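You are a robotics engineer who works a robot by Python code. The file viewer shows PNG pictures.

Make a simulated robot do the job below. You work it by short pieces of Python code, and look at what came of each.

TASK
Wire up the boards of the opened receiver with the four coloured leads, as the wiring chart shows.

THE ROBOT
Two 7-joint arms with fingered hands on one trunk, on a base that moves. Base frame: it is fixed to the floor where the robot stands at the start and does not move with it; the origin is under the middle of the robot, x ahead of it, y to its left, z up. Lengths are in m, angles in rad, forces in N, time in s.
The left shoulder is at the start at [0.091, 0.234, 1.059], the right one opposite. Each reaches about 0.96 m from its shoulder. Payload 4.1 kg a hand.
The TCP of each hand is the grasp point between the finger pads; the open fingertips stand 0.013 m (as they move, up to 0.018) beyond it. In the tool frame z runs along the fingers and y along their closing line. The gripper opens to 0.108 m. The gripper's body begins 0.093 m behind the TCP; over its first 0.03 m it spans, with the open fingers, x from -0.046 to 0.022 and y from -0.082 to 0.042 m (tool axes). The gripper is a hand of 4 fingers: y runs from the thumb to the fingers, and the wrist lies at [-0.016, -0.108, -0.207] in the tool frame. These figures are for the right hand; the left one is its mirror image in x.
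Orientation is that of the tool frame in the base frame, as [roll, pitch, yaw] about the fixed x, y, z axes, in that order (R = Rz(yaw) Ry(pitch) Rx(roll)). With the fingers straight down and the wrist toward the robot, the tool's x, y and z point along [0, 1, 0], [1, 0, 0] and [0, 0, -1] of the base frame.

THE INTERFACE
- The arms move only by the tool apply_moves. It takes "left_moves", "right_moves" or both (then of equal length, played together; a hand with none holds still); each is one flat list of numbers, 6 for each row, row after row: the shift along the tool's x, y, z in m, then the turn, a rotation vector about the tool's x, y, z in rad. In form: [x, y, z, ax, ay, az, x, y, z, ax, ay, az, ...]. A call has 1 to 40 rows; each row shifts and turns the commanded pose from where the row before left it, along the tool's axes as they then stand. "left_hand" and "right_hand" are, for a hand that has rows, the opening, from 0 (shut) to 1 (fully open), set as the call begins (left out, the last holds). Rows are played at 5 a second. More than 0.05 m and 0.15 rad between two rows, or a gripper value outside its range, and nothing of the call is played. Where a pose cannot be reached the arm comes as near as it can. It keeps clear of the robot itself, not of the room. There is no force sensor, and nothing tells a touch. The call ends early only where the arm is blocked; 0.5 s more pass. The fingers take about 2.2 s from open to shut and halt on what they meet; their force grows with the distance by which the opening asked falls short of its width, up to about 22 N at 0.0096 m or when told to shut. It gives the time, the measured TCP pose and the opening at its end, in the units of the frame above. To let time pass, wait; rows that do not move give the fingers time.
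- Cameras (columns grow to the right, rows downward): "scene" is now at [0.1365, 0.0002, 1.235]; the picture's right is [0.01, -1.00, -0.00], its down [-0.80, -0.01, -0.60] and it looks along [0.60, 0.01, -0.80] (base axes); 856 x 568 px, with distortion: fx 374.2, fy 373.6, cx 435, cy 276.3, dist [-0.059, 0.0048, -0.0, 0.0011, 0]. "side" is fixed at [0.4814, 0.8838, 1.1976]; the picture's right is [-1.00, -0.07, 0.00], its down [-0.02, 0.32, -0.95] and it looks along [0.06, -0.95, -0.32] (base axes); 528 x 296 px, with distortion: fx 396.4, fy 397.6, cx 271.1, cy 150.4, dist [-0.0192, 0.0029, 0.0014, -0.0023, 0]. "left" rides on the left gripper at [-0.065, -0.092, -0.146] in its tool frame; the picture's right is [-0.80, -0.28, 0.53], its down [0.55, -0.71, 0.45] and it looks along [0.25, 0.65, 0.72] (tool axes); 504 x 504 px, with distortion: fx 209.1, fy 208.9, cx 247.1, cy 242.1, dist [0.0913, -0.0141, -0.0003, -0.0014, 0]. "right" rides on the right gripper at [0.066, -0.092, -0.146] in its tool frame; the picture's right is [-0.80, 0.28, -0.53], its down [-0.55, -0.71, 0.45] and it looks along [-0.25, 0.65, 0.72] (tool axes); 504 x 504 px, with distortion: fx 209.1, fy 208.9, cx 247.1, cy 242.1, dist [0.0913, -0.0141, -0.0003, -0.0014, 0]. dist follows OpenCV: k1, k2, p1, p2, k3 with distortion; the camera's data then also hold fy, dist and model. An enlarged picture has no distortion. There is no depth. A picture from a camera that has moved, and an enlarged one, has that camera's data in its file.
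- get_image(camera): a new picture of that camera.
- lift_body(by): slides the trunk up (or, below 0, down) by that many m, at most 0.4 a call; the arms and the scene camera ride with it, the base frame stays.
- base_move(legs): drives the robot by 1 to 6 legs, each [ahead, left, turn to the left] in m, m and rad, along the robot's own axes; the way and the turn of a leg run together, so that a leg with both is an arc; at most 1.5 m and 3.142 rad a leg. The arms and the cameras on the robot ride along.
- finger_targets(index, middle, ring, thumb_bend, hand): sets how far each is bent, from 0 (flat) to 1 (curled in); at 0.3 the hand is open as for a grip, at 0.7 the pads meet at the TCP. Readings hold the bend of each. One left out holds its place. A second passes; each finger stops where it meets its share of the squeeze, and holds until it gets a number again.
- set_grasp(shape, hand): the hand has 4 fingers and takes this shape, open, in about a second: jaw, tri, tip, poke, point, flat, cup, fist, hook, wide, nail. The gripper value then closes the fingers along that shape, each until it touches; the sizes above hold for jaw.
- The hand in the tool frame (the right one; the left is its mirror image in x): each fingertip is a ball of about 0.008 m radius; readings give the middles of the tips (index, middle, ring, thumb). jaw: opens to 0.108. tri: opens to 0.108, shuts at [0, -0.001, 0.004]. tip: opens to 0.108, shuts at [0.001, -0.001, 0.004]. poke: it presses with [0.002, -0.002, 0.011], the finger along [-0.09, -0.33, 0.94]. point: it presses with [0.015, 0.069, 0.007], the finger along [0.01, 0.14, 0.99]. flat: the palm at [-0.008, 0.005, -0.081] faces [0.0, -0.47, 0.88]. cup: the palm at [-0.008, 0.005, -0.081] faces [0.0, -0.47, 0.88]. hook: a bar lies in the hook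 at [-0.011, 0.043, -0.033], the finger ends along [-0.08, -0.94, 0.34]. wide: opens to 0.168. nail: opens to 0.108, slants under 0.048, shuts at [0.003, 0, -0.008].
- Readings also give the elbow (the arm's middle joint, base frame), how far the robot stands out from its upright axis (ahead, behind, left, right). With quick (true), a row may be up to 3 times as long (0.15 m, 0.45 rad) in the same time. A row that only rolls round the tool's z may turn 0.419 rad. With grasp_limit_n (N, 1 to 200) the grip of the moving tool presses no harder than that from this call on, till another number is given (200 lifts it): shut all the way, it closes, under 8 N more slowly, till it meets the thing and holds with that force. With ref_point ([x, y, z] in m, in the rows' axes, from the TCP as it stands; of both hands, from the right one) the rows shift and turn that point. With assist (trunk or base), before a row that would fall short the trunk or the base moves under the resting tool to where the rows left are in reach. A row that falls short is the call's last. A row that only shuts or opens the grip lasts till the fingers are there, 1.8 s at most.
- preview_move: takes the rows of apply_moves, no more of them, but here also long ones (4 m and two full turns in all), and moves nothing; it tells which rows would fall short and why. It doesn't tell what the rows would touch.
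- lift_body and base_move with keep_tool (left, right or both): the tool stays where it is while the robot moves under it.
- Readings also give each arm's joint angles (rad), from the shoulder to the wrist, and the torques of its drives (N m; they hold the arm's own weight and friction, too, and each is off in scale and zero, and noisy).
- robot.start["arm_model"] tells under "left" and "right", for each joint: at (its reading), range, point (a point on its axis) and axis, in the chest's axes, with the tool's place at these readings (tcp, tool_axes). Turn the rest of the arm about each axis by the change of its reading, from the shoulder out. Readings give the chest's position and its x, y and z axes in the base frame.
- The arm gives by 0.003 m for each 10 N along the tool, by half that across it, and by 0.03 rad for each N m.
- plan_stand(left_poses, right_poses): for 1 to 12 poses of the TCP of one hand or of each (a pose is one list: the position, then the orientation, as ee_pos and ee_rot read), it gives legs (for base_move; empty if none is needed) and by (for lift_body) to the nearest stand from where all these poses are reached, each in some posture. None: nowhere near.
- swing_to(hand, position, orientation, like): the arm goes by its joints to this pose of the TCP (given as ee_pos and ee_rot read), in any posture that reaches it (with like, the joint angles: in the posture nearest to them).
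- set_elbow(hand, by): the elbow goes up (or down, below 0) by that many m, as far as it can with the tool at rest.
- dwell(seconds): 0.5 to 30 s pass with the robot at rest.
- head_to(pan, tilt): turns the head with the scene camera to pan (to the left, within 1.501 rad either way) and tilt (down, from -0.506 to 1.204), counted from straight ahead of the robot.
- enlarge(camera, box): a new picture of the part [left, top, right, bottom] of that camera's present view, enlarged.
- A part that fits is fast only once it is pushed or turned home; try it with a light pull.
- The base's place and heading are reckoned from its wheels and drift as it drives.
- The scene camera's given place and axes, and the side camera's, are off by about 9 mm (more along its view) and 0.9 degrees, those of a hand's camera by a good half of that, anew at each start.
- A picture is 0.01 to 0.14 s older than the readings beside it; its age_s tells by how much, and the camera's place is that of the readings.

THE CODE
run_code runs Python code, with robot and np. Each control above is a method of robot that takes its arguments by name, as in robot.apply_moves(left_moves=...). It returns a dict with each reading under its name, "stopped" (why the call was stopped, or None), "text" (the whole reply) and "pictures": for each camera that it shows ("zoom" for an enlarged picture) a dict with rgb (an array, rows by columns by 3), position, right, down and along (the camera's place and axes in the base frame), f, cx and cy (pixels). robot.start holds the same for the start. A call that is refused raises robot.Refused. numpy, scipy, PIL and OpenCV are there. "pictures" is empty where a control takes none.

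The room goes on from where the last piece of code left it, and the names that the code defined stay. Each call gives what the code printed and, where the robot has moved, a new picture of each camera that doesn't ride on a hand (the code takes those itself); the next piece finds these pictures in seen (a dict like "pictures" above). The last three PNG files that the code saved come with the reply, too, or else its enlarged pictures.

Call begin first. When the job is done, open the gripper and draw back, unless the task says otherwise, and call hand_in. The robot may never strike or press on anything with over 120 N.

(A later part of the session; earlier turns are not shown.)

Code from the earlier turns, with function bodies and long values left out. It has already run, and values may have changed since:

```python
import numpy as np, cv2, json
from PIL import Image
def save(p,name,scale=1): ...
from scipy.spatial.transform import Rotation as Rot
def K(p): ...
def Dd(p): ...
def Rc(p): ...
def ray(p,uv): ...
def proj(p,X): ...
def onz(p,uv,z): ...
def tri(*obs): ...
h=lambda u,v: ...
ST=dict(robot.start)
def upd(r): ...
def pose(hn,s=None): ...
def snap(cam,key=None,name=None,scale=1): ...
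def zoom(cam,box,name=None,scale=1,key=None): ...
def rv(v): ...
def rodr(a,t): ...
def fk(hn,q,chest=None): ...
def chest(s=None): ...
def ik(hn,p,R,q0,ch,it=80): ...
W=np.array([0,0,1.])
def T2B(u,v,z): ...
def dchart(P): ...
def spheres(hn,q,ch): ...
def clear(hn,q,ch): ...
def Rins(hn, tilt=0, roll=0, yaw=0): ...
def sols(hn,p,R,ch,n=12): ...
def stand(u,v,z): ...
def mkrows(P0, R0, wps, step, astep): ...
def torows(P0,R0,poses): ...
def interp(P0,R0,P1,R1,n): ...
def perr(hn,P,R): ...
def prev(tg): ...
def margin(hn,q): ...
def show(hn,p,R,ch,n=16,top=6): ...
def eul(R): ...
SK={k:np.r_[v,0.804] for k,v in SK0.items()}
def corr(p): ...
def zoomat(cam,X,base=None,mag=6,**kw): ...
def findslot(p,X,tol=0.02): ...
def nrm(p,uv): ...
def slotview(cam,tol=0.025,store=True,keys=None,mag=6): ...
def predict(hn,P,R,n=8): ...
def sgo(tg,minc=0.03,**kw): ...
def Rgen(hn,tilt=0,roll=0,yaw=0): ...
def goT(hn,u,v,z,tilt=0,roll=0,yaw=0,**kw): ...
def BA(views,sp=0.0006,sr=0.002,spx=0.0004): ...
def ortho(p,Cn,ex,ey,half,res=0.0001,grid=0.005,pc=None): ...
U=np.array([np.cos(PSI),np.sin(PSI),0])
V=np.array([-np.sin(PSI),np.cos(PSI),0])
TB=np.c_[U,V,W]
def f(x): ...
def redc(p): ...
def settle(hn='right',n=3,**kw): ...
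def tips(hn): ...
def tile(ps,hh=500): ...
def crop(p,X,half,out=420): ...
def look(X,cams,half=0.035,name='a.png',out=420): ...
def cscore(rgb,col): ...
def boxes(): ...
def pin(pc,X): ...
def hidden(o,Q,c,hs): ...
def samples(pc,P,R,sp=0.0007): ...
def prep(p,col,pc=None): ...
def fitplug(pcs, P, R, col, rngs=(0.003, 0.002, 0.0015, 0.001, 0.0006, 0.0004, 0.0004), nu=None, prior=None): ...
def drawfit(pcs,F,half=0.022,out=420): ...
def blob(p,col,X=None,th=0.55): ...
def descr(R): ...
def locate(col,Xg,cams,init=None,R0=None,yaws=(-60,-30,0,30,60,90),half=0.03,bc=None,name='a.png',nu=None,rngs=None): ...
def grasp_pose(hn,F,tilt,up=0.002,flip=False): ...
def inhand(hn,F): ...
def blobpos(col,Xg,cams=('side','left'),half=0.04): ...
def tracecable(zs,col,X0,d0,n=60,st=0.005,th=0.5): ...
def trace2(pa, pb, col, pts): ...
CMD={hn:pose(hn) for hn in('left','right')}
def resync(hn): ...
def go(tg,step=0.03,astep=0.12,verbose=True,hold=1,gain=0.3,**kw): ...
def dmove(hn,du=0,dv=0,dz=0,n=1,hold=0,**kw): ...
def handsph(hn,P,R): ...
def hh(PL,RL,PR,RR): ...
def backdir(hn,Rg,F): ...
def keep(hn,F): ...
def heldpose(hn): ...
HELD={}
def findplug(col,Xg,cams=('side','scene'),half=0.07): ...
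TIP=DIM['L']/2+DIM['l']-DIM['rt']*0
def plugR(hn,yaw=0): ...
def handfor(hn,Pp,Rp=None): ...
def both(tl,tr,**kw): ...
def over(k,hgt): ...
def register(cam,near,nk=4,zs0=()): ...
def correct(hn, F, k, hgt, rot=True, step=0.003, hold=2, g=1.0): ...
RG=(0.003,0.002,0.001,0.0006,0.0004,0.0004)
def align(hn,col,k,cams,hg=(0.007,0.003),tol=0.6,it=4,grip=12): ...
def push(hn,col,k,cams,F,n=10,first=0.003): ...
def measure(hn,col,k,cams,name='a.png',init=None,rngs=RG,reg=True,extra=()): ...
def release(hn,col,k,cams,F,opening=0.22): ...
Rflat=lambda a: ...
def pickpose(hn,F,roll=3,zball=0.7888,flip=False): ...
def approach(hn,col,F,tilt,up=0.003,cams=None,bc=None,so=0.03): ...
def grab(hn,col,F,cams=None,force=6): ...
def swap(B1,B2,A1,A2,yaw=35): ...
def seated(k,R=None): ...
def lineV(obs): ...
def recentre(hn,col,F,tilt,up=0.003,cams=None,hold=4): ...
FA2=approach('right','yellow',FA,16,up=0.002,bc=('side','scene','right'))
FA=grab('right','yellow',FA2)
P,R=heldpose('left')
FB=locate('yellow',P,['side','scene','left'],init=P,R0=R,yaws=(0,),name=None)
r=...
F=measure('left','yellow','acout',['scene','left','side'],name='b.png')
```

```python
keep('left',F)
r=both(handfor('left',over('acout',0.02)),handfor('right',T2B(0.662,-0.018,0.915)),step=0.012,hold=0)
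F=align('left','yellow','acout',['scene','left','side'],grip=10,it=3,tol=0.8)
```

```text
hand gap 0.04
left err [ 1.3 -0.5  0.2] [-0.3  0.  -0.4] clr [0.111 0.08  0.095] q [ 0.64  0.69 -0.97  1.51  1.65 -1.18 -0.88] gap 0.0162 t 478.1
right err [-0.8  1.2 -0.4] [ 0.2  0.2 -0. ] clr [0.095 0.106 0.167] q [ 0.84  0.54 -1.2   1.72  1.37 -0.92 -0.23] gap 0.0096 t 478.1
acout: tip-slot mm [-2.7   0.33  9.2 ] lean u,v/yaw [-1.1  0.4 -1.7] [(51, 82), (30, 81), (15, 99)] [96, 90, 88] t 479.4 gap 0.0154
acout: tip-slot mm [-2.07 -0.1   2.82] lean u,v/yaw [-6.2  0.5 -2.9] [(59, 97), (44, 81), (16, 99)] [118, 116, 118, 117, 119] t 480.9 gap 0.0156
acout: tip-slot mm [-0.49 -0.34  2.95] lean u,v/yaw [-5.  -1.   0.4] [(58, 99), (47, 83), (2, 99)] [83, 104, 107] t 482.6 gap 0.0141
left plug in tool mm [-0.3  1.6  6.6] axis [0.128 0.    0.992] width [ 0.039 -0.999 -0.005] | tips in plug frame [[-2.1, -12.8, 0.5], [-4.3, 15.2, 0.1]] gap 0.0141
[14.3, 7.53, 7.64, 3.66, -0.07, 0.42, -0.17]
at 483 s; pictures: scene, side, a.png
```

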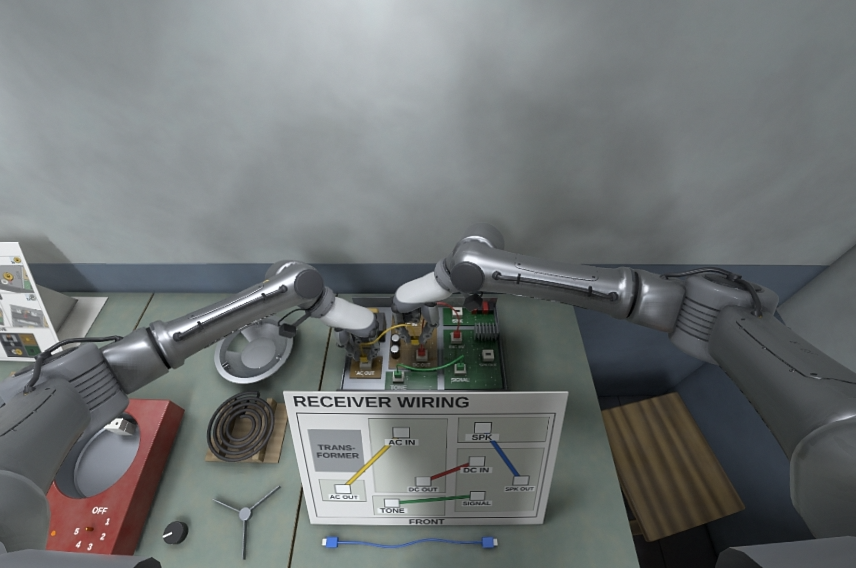

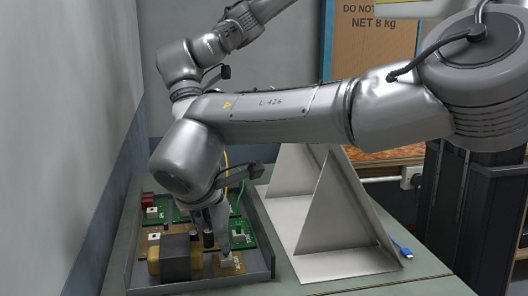

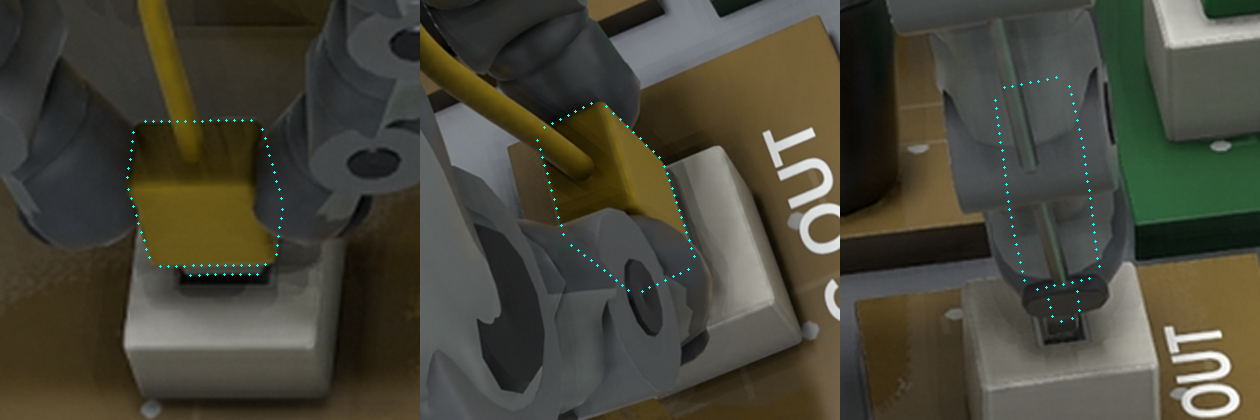

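```python
def push(hn,col,k,cams,F,n=10,first=0.003):
    last=None; tq0=np.array(ST[hn+'_joint torques'])
    for i in range(n):
        c=(F['P']-SK[k])@TB; du,dv=-0.6*c[0],-0.6*c[1]
        du=0 if abs(c[0])<0.0005 else np.clip(du,-0.0015,0.0015); dv=0 if abs(c[1])<0.0007 else np.clip(dv,-0.001,0.001)
        if F['d'][2]>1.6:
            du,dv=[0 if abs(x)<0.6 else -0.0007*x for x in F['d'][:2]]
        dmove(hn,du,dv,-(first if i==0 else 0.002),n=2 if i==0 else 1,hold=2)
        lag=(pose(hn)[0]-CMD[hn][0])@TB*1000
        F=measure(hn,col,k,cams,rngs=RG,extra=[(F['P'],F['R'])]); keep(hn,F); print('   lag',lag.round(1),'dtorque',(np.array(ST[hn+'_joint torques'])-tq0).round(1)[:5])
        if F['d'][2]<-5.7 and last is not None and last<-5.7: break
        if lag[2]>7 or abs(F['ang'][0])>11 or abs(F['ang'][1])>7 or (F['d'][2]>-0.3 and lag[2]>3.5) or (F['d'][2]<1.6 and abs(F['d'][0])>1.8): print('HALT'); break
        last=F['d'][2]
    inhand(hn,F); return F
settle('left',1,left_hand=0,grasp_limit_n=12)
F=push('left','yellow','acout',['scene','left','side'],F)
```

```text
acout: tip-slot mm [-1.09 -0.48  1.7 ] lean u,v/yaw [-5.   0.5 -0.1] [(59, 98), (47, 83), (5, 99)] [108, 108, 109, 109, 111, 107] t 484.6 gap 0.015
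   lag [ 1.  -0.7  0.7] dtorque [-2.   0.8 -0.6 -0.2  0. ]
acout: tip-slot mm [-1.44 -0.    1.15] lean u,v/yaw [-7.8  0.2  0.6] [(61, 102), (47, 84), (4, 99)] [111, 110, 112, 110, 95, 110] t 485.7 gap 0.015
   lag [ 0.5 -0.5  1.8] dtorque [-2.6  0.9 -1.2 -1.8 -0.2]
acout: tip-slot mm [-0.62 -0.36 -1.13] lean u,v/yaw [-8.8  0.1 -0.2] [(61, 103), (49, 85), (5, 100)] [115, 115, 115, 95, 95, 115] t 486.8 gap 0.0144
   lag [ 1.3 -0.6  3.3] dtorque [-2.9  0.6 -2.4 -2.3 -0.2]
acout: tip-slot mm [-0.72 -0.33 -2.06] lean u,v/yaw [-5.1  0.3  0.3] [(59, 98), (49, 83), (4, 98)] [111, 112, 106, 107, 110, 105] t 487.9 gap 0.0144
   lag [ 1.4 -0.3  3.2] dtorque [-4.2  0.1 -2.5 -2.3 -0.3]
acout: tip-slot mm [-0.95 -0.29 -4.36] lean u,v/yaw [-4.1  1.   0.3] [(59, 84), (46, 82), (4, 99)] [94, 109, 109, 109, 98, 109] t 489.0 gap 0.0139
   lag [ 1.8 -0.1  4. ] dtorque [-3.8  0.7 -1.8 -1.5 -0.2]
acout: tip-slot mm [-0.71 -0.51 -5.23] lean u,v/yaw [-3.2  0.9  0.4] [(58, 84), (44, 82), (6, 99)] [108, 106, 69, 106, 89, 68] t 490.1 gap 0.0144
   lag [ 0.4 -0.9  4.3] dtorque [-4.1  0.6 -3.5 -3.1 -0.4]
acout: tip-slot mm [-0.93 -0.06 -5.63] lean u,v/yaw [-3.8  0.4  0.2] [(59, 84), (49, 83), (6, 99)] [83, 114, 114, 114, 93, 114] t 491.2 gap 0.0144
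   lag [ 0.8 -1.   5.9] dtorque [-3.7  0.4 -3.7 -3.7 -0.5]
acout: tip-slot mm [-1.   -0.39 -5.54] lean u,v/yaw [-3.8  0.1  0.1] [(65, 84), (50, 83), (1, 99)] [81, 115, 115, 116, 115, 115] t 492.3 gap 0.0148
   lag [ 2.5 -0.4  6.6] dtorque [-5.5  0.4 -3.5 -3.3 -0.6]
acout: tip-slot mm [-0.57 -0.25 -6.35] lean u,v/yaw [-3.6 -0.1 -0.1] [(61, 84), (49, 82), (0, 99)] [92, 108, 110, 108, 96, 90] t 493.4 gap 0.0148
   lag [ 1.4 -1.2  6.3] dtorque [-4.7  0.6 -4.4 -3.5 -0.4]
acout: tip-slot mm [-1.73 -0.13 -5.06] lean u,v/yaw [-2.7  0.1  0.3] [(65, 84), (56, 82), (8, 99)] [125, 129, 123, 124, 124, 124] t 494.5 gap 0.0155
   lag [ 2.4 -1.1  6.6] dtorque [-5.9 -0.9 -4.  -3.5 -0.3]
left plug in tool mm [-4.2  0.6  0.4] axis [ 0.166 -0.018  0.986] width [ 0.037 -0.999 -0.025] | tips in plug frame [[3.2, -13.3, 2.2], [2.3, 13.7, 3.2]] gap 0.0155
at 495 s; pictures: scene, side, a.png
```

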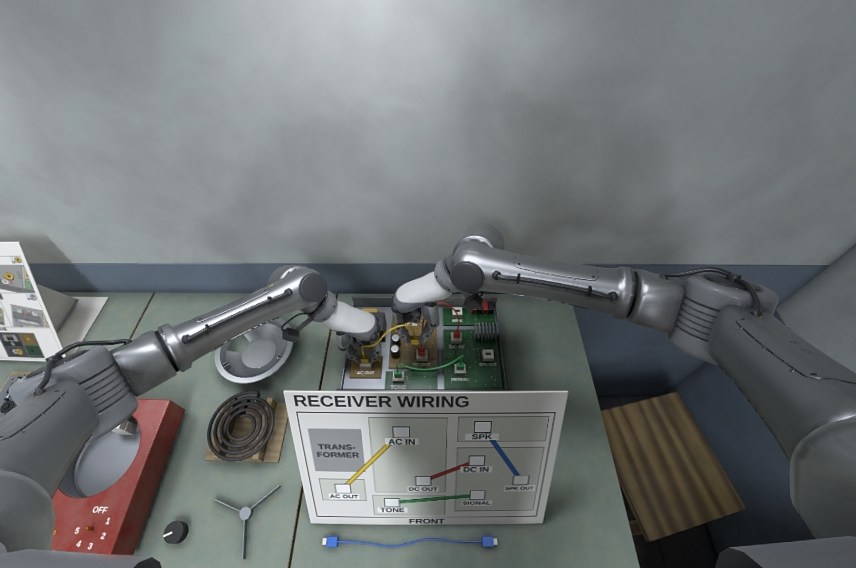

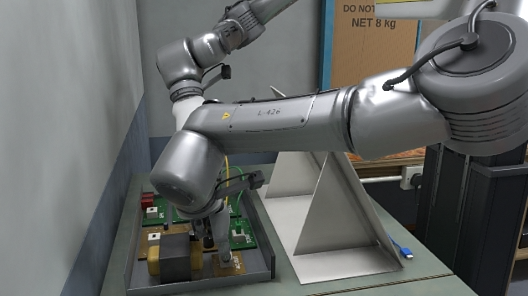

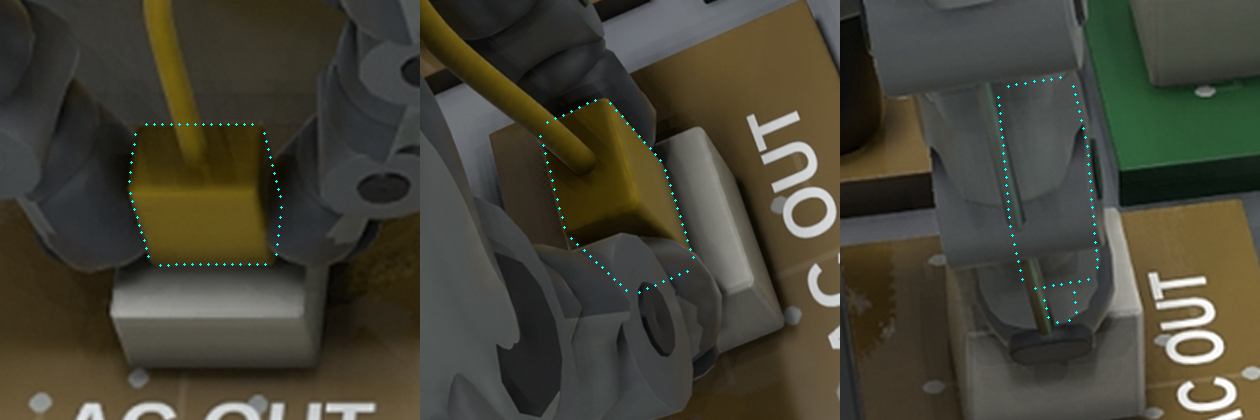

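```python
F=release('left','yellow','acout',['scene','left'],F,opening=0.25)
P,R=CMD['left']
go({'left':(P+T2B(0.004,0.0,0.035),R)},step=0.008,verbose=False,hold=1)
F=measure('left','yellow','acout',['scene','side','left'],init=seated('acout'))
zoom('scene',[310,250,490,385],'c.png',1.2);
```

```text
acout: tip-slot mm [-0.7  -0.45 -6.34] lean u,v/yaw [-3.5 -0.8 -0.2] [(67, 82), (49, 83)] [116, 115, 116, 91, 116] t 498.0 gap 0.0137
left plug in tool mm [-3.2 -0.3  2.6] axis [ 0.154 -0.003  0.988] width [ 0.049 -0.999 -0.011] | tips in plug frame [[2.6, -15.9, 3.2], [1.5, 12.7, 3.2]] gap 0.0137
acout: tip-slot mm [-0.9  -0.8  -6.59] lean u,v/yaw [-3.3 -0.6 -0.5] [(73, 82), (55, 99), (57, 81)] [181, 184, 181, 181, 185] t 500.8 gap 0.0277
at 501 s; pictures: scene, side, a.png, c.png
```

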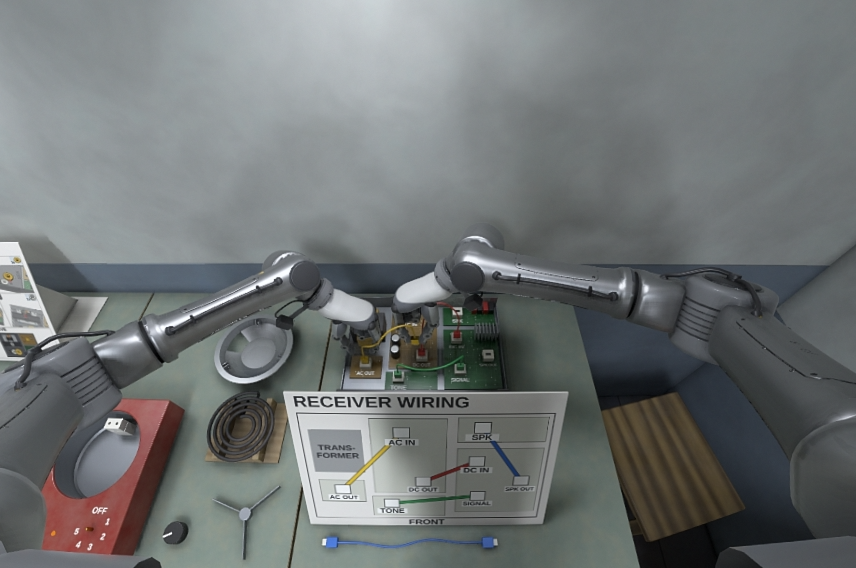

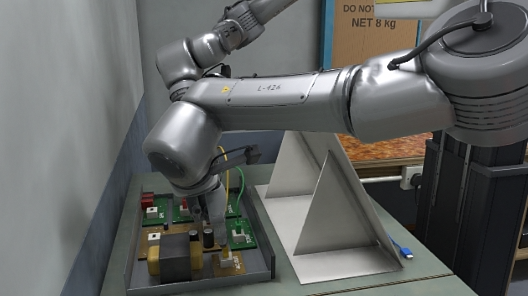

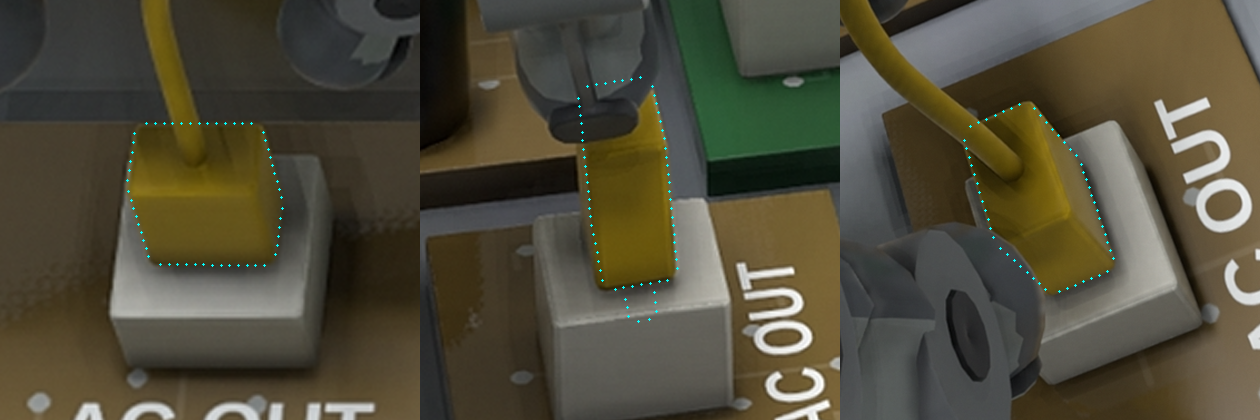

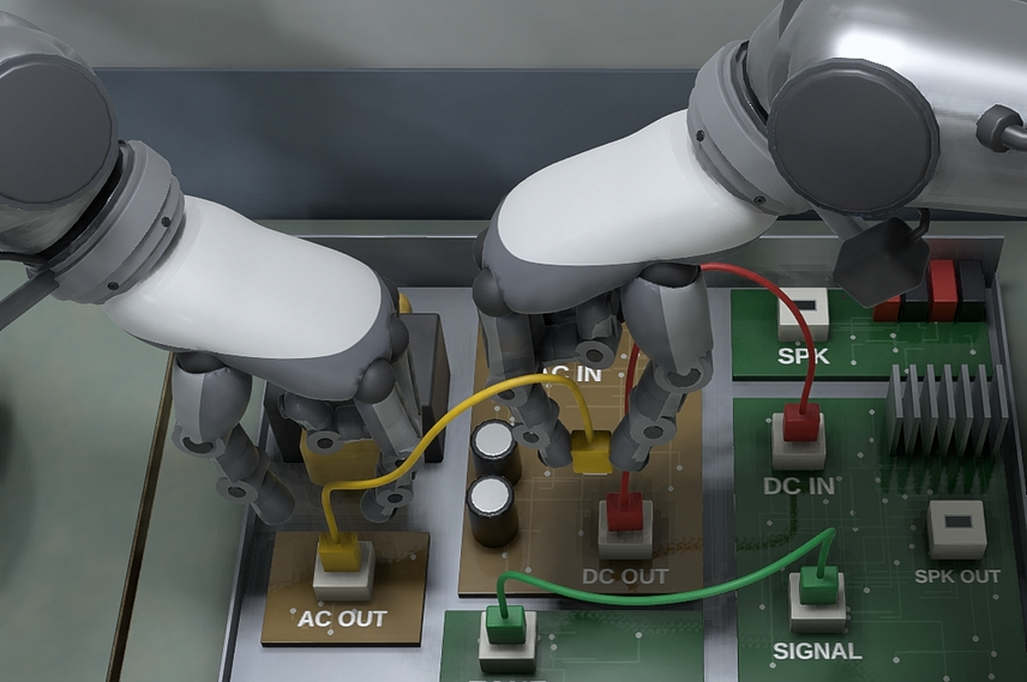

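```python
P,R=CMD['left']
go({'left':(P+T2B(0.018,0.005,0.03),R)},step=0.01,verbose=False,hold=0)
go({'left':(P+T2B(0.02,0.06,0.10),R)},step=0.02,verbose=False,hold=0)
goT('left',0.64,0.22,1.03,tilt=5)
F=measure('right','yellow','acin',['scene','right','side'],name=None,reg=False); keep('right',F); inhand('right',F)
def tiltof(hn): 
    a=HELD[hn][1][:,0]; return np.degrees(np.arctan2(a[0]*(-1 if hn=='right' else 1),a[2]))
print('tilt',tiltof('right'))
def leanR(hn,deg): return rv(V*np.radians(-deg))@plugR(hn)   # deg>0: tongue toward the wall
sgo({'right':handfor('right',T2B(0.70,0.035,0.92),leanR('right',8))},step=0.012,astep=0.06,hold=0,minc=0.02)
sgo({'right':handfor('right',T2B(0.785,0.03,0.895),leanR('right',tiltof('right')+10))},step=0.012,astep=0.06,minc=0.02)
F=measure('right','yellow','acin',['scene','right','side'],reg=False); keep('right',F); inhand('right',F)
zoom('scene',[330,240,510,375],'c.png',1.2);
```

```text
left err [-1.6 -1.   1.8] [ 0.3 -0.1 -0.2] clr [0.123 0.155 0.281] q [ 0.54  1.2  -0.71  2.07  1.75 -1.15 -0.81] gap 0.0277 t 505.1
acin: tip-slot mm [-125.74  -19.8    88.93] lean u,v/yaw [ 0.3 -1.6 -0.6] [(58, 80), (34, 82), (23, 99)] [112, 115, 113] t 505.1 gap 0.0096
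right plug in tool mm [-1.  -1.3  7.5] axis [-0.274 -0.017  0.962] width [0.085 0.995 0.042] | tips in plug frame [[-3.4, 14.0, 0.1], [-4.8, -14.5, -1.1]] gap 0.0096
tilt 15.886385986379025
right err [-1.2  0.4 -0.1] [-0.  -0.1  0.2] clr [0.096 0.096 0.179] q [ 0.89  0.42 -1.22  1.62  1.25 -0.87 -0.24] gap 0.0096 t 507.4
right err [-0.9 -0.2  0.3] [-0.2  0.3 -0.1] clr [0.088 0.053 0.153] q [ 0.89  0.38 -1.25  1.46  1.02 -0.7  -0.34] gap 0.0096 t 509.4
acin: tip-slot mm [ 6.07 30.68 72.51] lean u,v/yaw [25.1  5.3  2.5] [(48, 68), (34, 80), (26, 102)] [106, 98, 108] t 509.4 gap 0.0096
right plug in tool mm [-2.6 -0.1  8.3] axis [-0.258  0.078  0.963] width [ 0.117  0.992 -0.05 ] | tips in plug frame [[-3.4, 13.4, -1.4], [-7.5, -14.8, -2.7]] gap 0.0096
at 509 s; pictures: scene, side, a.png, c.png
```

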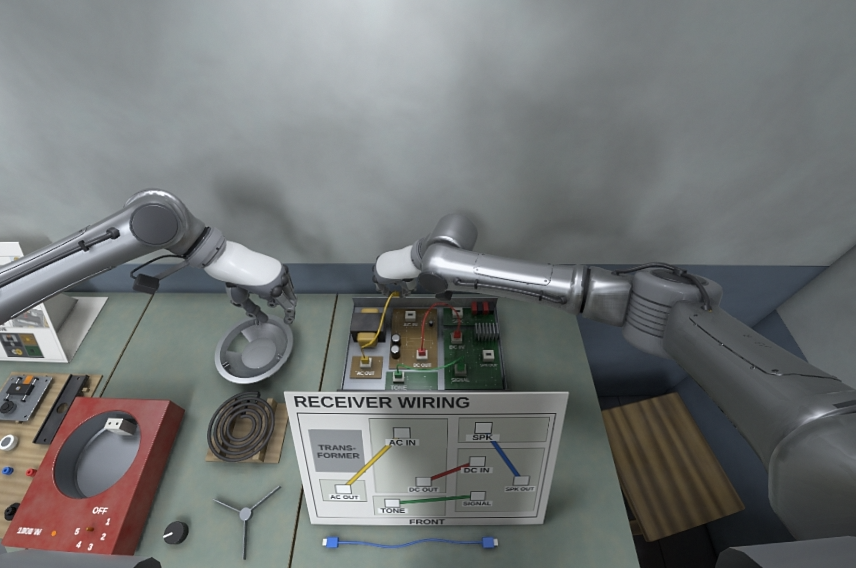

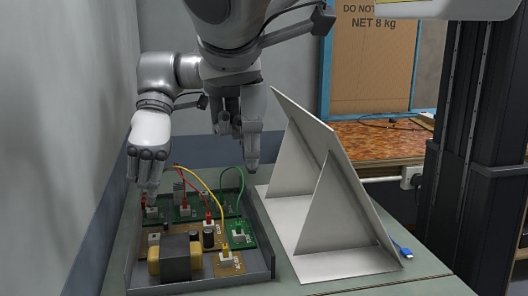

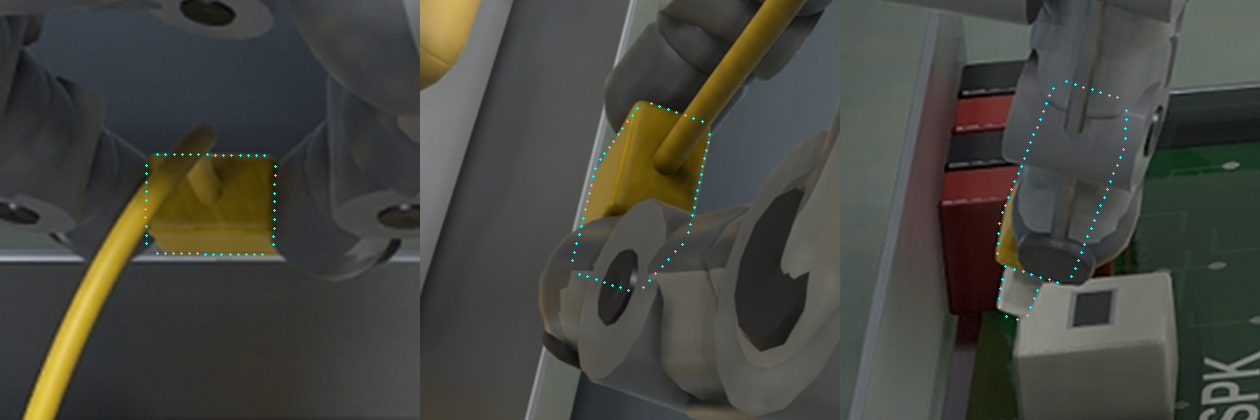

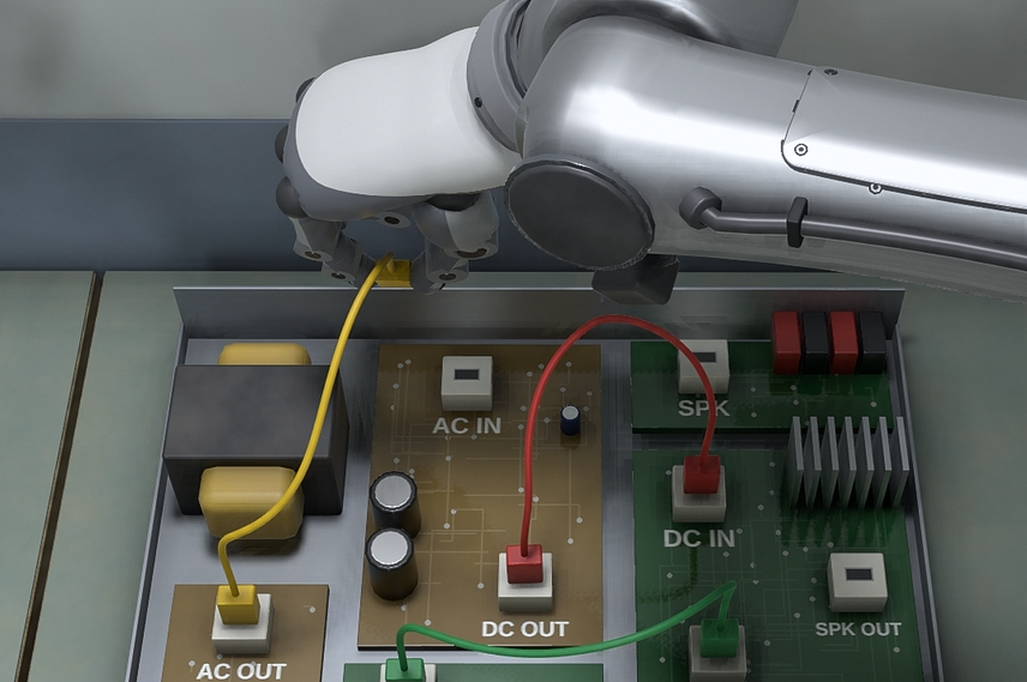

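```python
def tippos(F): return (F['P']+F['R'][:,0]*TIP)@TB
def handtip(hn,tipT,Rp): return handfor(hn,T2B(*tipT)-Rp[:,0]*TIP,Rp)
Rp=leanR('right',tiltof('right')+11)
sgo({'right':handtip('right',(0.817,0.025,0.823),Rp)},step=0.012,minc=0.015,hold=2)
F=measure('right','yellow','acin',['scene','right','side'],reg=False,name='b.png'); keep('right',F); inhand('right',F); print(tippos(F),tiltof('right'))
```

```text
right err [-0.7 -0.5  0.7] [0.1 0.2 0.1] clr [0.064 0.03  0.1  ] q [ 0.89  0.28 -1.29  1.23  1.01 -0.65 -0.4 ] gap 0.0096 t 511.5
acin: tip-slot mm [28.38 24.82 17.34] lean u,v/yaw [26.1  4.7  2. ] [(52, 66), (33, 77), (11, 102)] [94, 86, 96] t 511.5 gap 0.0096
right plug in tool mm [-1.8  0.4  7.5] axis [-0.254  0.158  0.954] width [ 0.136  0.983 -0.126] | tips in plug frame [[-1.3, 10.8, -1.6], [-7.7, -14.9, -2.2]] gap 0.0096
[0.8154 0.0265 0.8244] 14.912881423112557
at 513 s; pictures: scene, side, b.png
```

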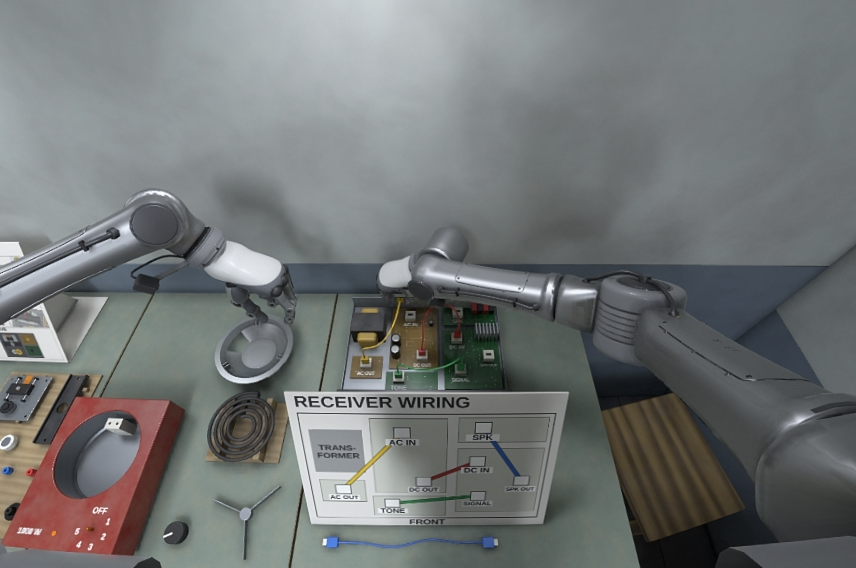

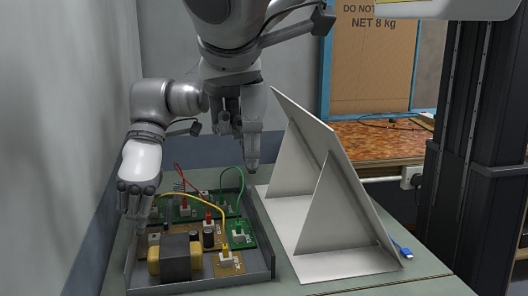

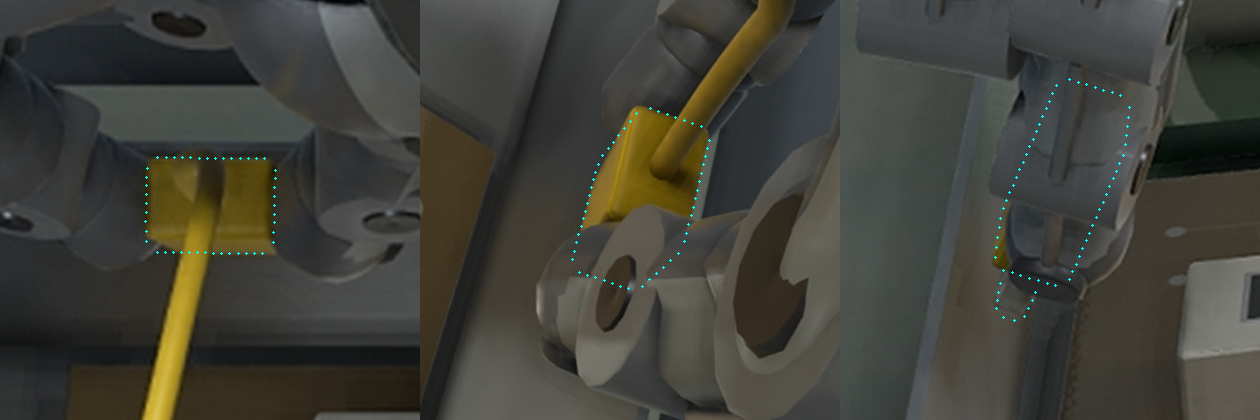

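```python
import inspect
P,R=heldpose('right')
F=measure('right','yellow','acin',['scene','right','side'],name='a.png'); inhand('right',F); print(tippos(F), pose('right')[1].T@TB)
zs=look(P,['scene','right','side'],half=0.05,name='b.png',out=500)
```

```text
acin: tip-slot mm [28.88 24.91 15.21] lean u,v/yaw [25.7  4.3  2.2] [(47, 66), (33, 79), (7, 103)] [79, 87, 87] t 511.5 gap 0.0096
right plug in tool mm [-2.   0.7  9.6] axis [-0.249  0.151  0.957] width [ 0.141  0.983 -0.119] | tips in plug frame [[-3.5, 10.7, -1.1], [-9.8, -15.0, -1.9]] gap 0.0096
[0.8159 0.0266 0.8223] [[-0.9759  0.1155 -0.1849]
 [ 0.1224  0.9921 -0.0261]
 [ 0.1805 -0.0481 -0.9824]]
at 513 s; pictures: a.png, b.png
```

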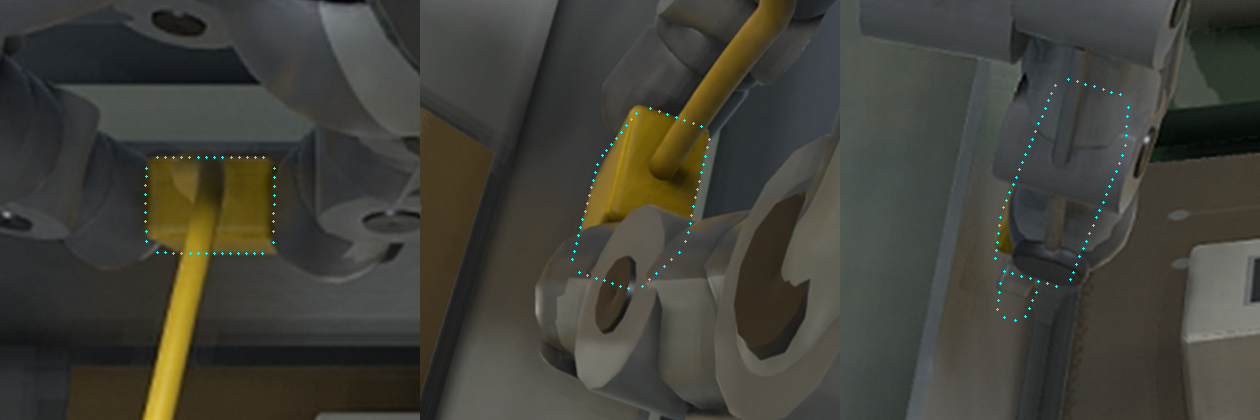

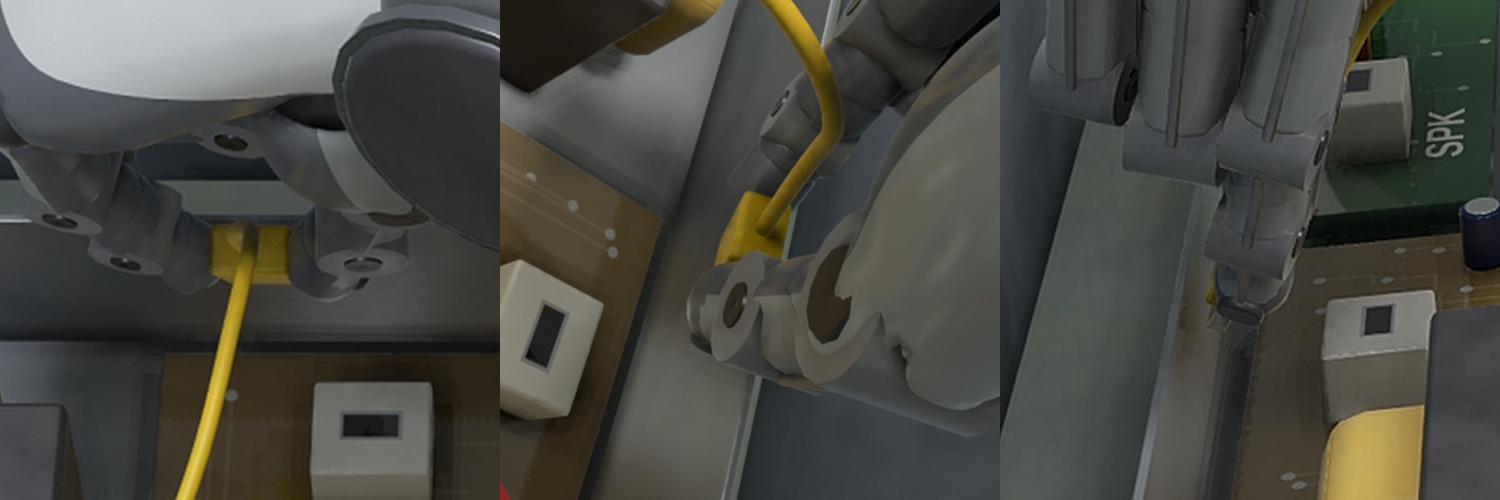

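```python
HELD['right']=(np.array([-0.0018,0.0004,0.0075]),Rot.from_matrix(np.array([[-0.274,0.10,-0.956],[0.03,0.995,0.095],[0.962,-0.003,-0.275]])).as_matrix())
print(descr(heldpose('right')[1]))
tq0=np.array(ST['right_joint torques'])
ims=[]
for du in (0.006,0.003,0.003):
    dmove('right',du,0,0,n=2,hold=1)
    F=measure('right','yellow','acin',['scene','right','side'],name='a.png'); inhand('right',F); print('   tip',tippos(F).round(4),'lag',((pose('right')[0]-CMD['right'][0])@TB*1000).round(1),'dq',(np.array(ST['right_joint torques'])-tq0).round(1))
    ims.append(np.array(Image.open('a.png')))
    keep('right',F)
Image.fromarray(np.vstack(ims)).save('a.png')
```

```text
axis [ 0.444 -0.048 -0.895] width [ 0.024  0.999 -0.042] yaw -1.4
acin: tip-slot mm [33.4  25.18 13.93] lean u,v/yaw [20.3  4.6  2.2] [(53, 72), (38, 81), (4, 103)] [95, 81, 91] t 514.1 gap 0.0096
right plug in tool mm [-2.   0.6  9.2] axis [-0.157  0.146  0.977] width [ 0.139  0.982 -0.124] | tips in plug frame [[-2.9, 10.8, -1.6], [-9.2, -14.9, -2.9]] gap 0.0096
   tip [0.8204 0.0269 0.821 ] lag [-0.4 -0.1 -0.6] dq [ 1.1  0.2  0.2 -0.3 -0.   0.  -0. ]
acin: tip-slot mm [32.28 21.17 14.98] lean u,v/yaw [12.1 -3.1 -1.9] [(48, 78), (42, 85), (5, 101)] [94, 56, 95] t 515.2 gap 0.0099
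right plug in tool mm [-0.2 -1.7  7.4] axis [-0.031 -0.002  1.   ] width [0.091 0.996 0.004] | tips in plug frame [[-2.2, 12.4, -0.5], [-4.9, -15.6, -2.2]] gap 0.0099
   tip [0.8193 0.0229 0.8221] lag [ 0.1  0.1 -0.3] dq [ 0.6  0.3  0.4 -1.  -0.2  0.1 -0.1]
acin: tip-slot mm [32.12 22.66 14.9 ] lean u,v/yaw [ 4.2 -0.8 -3.9] [(58, 95), (21, 87), (31, 103)] [110, 43, 60] t 516.3 gap 0.0099
right plug in tool mm [ 2.7 -0.9  6.6] axis [0.111 0.021 0.994] width [ 0.05   0.998 -0.027] | tips in plug frame [[-2.5, 9.3, 2.0], [-4.4, -14.5, 1.2]] gap 0.0099
   tip [0.8191 0.0244 0.822 ] lag [ 2.1 -0.2 -0.3] dq [-0.1  0.  -0.3 -0.3  0.1 -0.1  0. ]
at 525 s; pictures: scene, side, a.png
```

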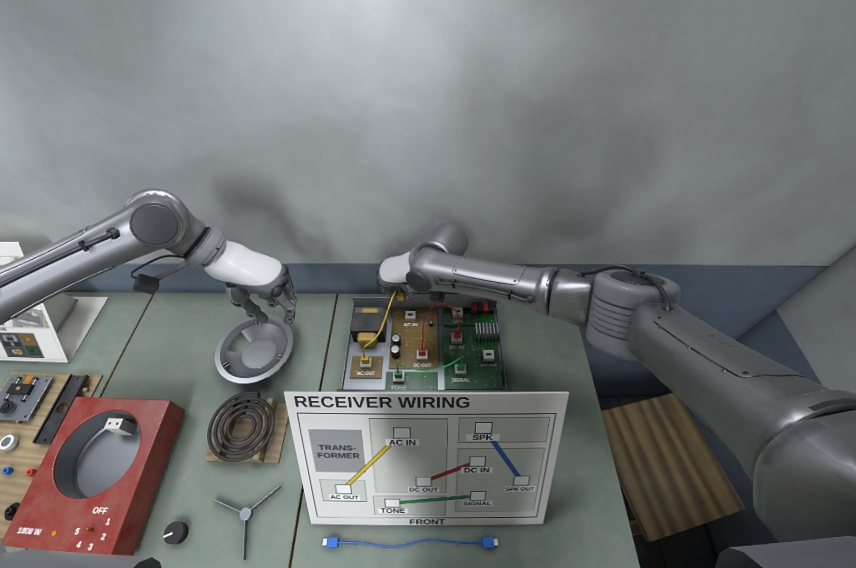

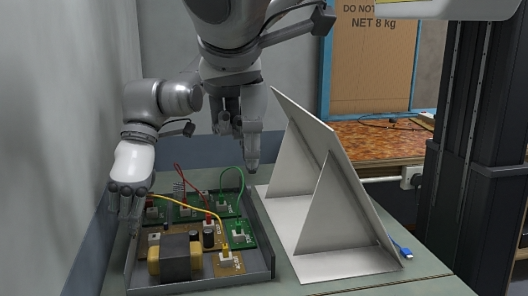

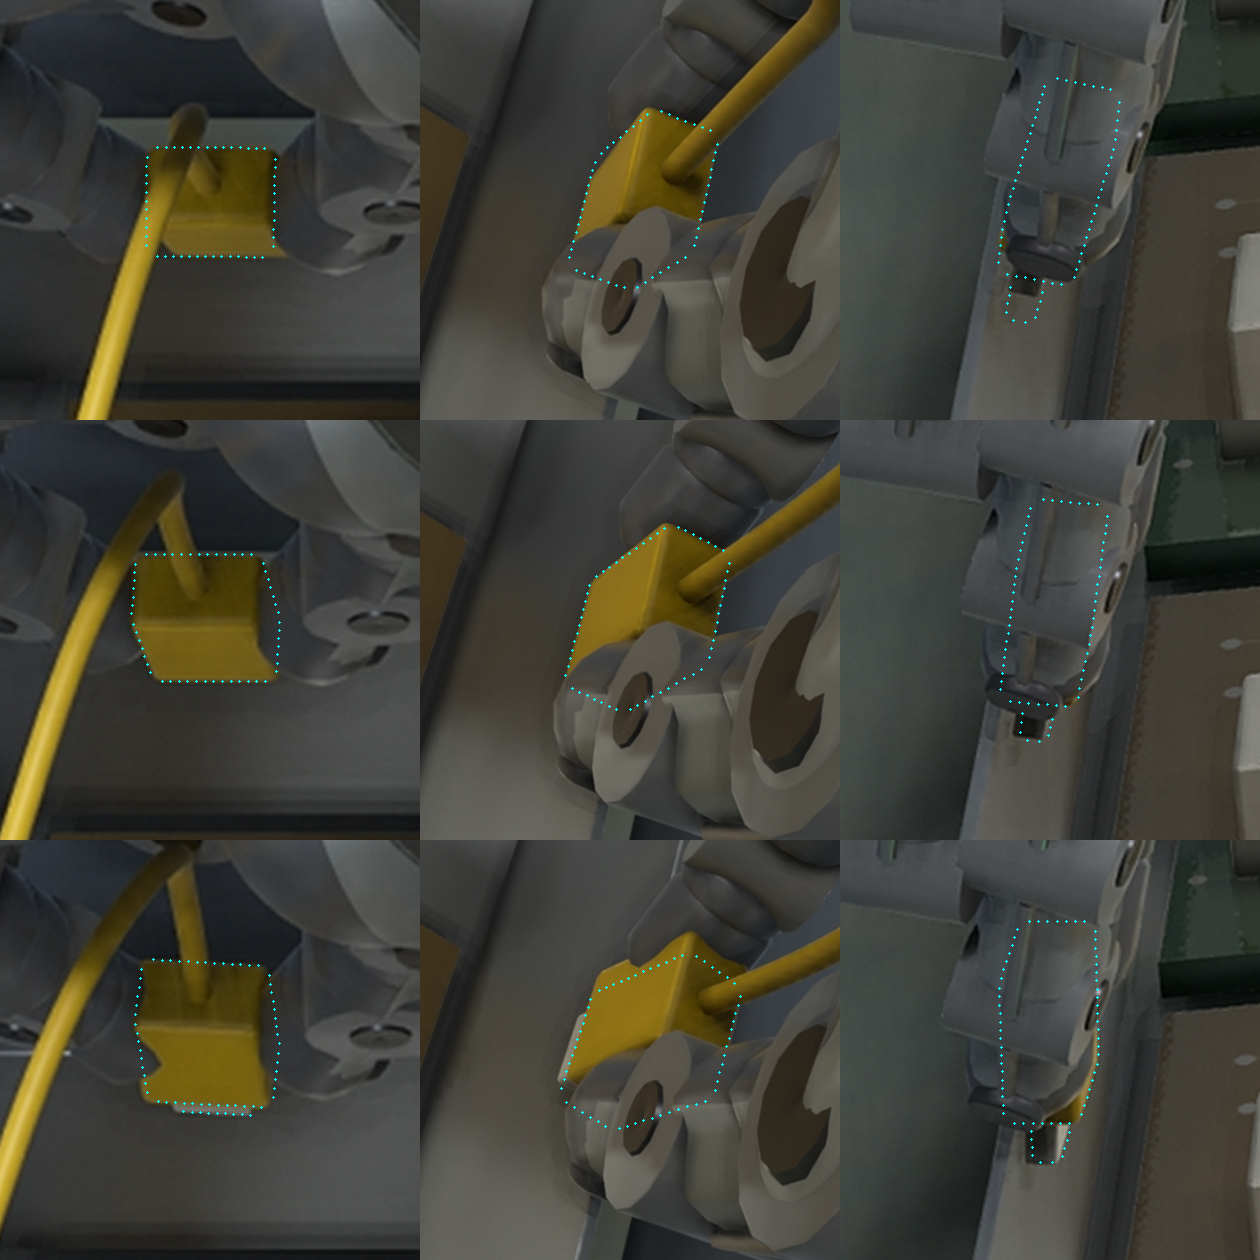

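```python
dmove('right',-0.012,-0.005,0.001,n=2,hold=1)
P,R=heldpose('right')
ex=[]
for dl in (-8,-16,8):
    Rn=rv(V*np.radians(-dl))@R; c=P-R[:,0]*0.003
    ex.append((c+Rn[:,0]*0.003,Rn)); ex.append((c+Rn[:,0]*0.003-U*0.001+W*0.001,Rn))
F=measure('right','yellow','acin',['scene','right','side'],name='a.png',extra=ex); inhand('right',F); print(tippos(F))
zs=look(F['P'],['scene','right','side'],half=0.026,name='b.png',out=420)
```

```text
acin: tip-slot mm [19.11 18.09 17.32] lean u,v/yaw [ 9.3 -3.9 -4.6] [(51, 78), (45, 89), (24, 101)] [116, 120, 56, 52, 57, 116, 116, 120, 116] t 529.7 gap 0.009
right plug in tool mm [ 2.9 -1.3  5.2] axis [ 0.018 -0.021  1.   ] width [0.051 0.999 0.02 ] | tips in plug frame [[-1.4, 9.5, 2.5], [-2.3, -14.3, 1.9]] gap 0.009
[0.8061 0.0198 0.8244]
at 541 s; pictures: scene, side, a.png, b.png
```

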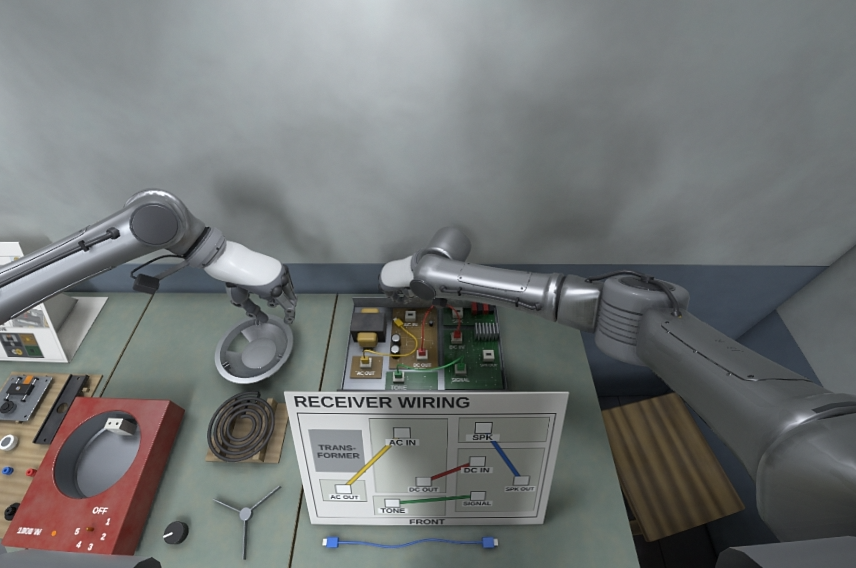

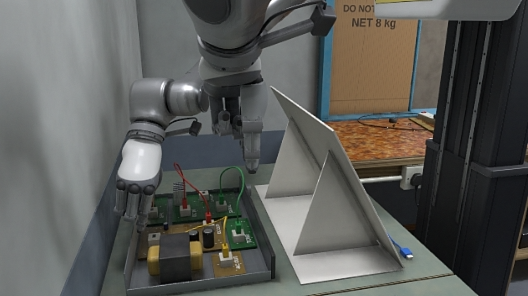

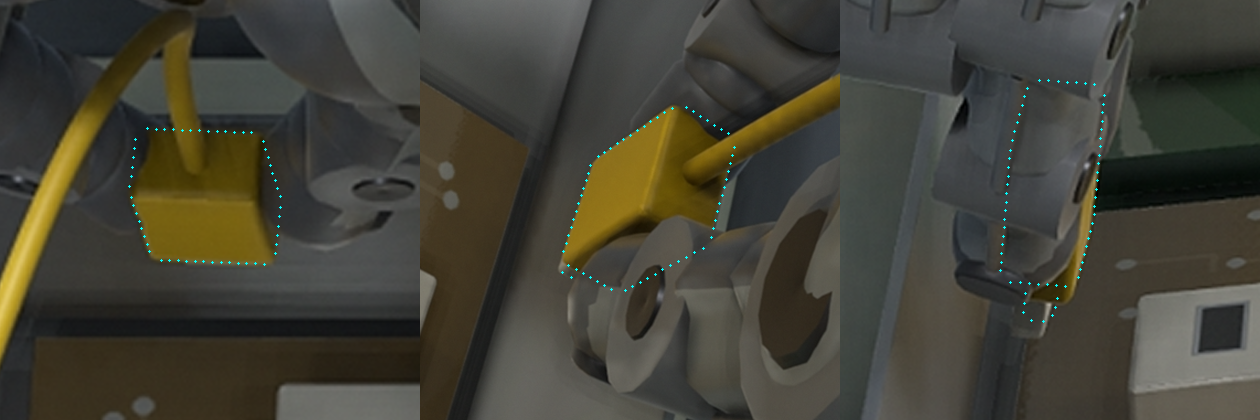

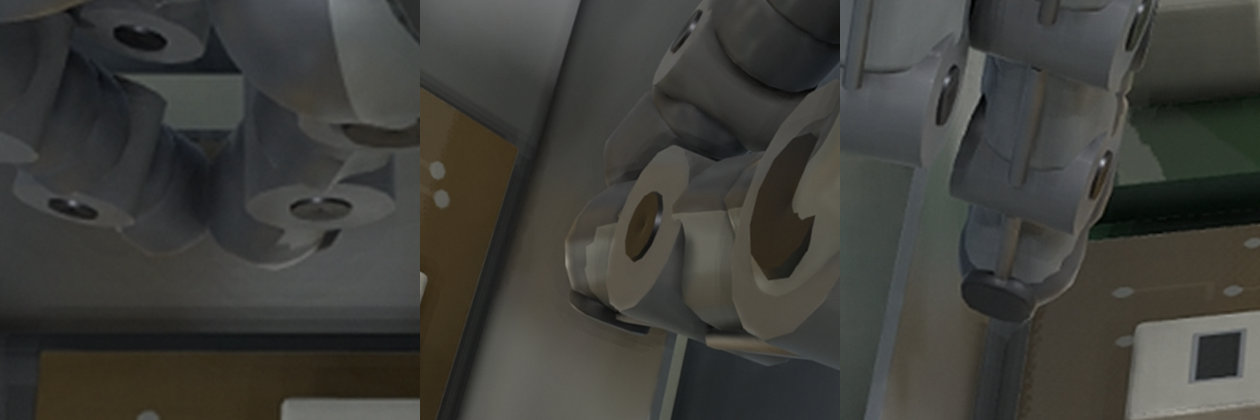

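```python
dmove('right',-0.005,0,0.03,n=2,hold=0,right_hand=0.25)
r=goT('right',0.74,-0.03,0.98,tilt=0)
zs=look(T2B(0.74,0.03,0.81),['scene','right','side'],half=0.10,name='b.png',out=600)
```

```text
right err [ 0.4  1.  -1.1] [0.1 0.  0.2] clr [0.154 0.07  0.232] q [ 0.97  0.59 -1.19  1.72  1.33 -0.91 -0.38] gap 0.0261 t 543.4
at 543 s; pictures: scene, side, b.png
```

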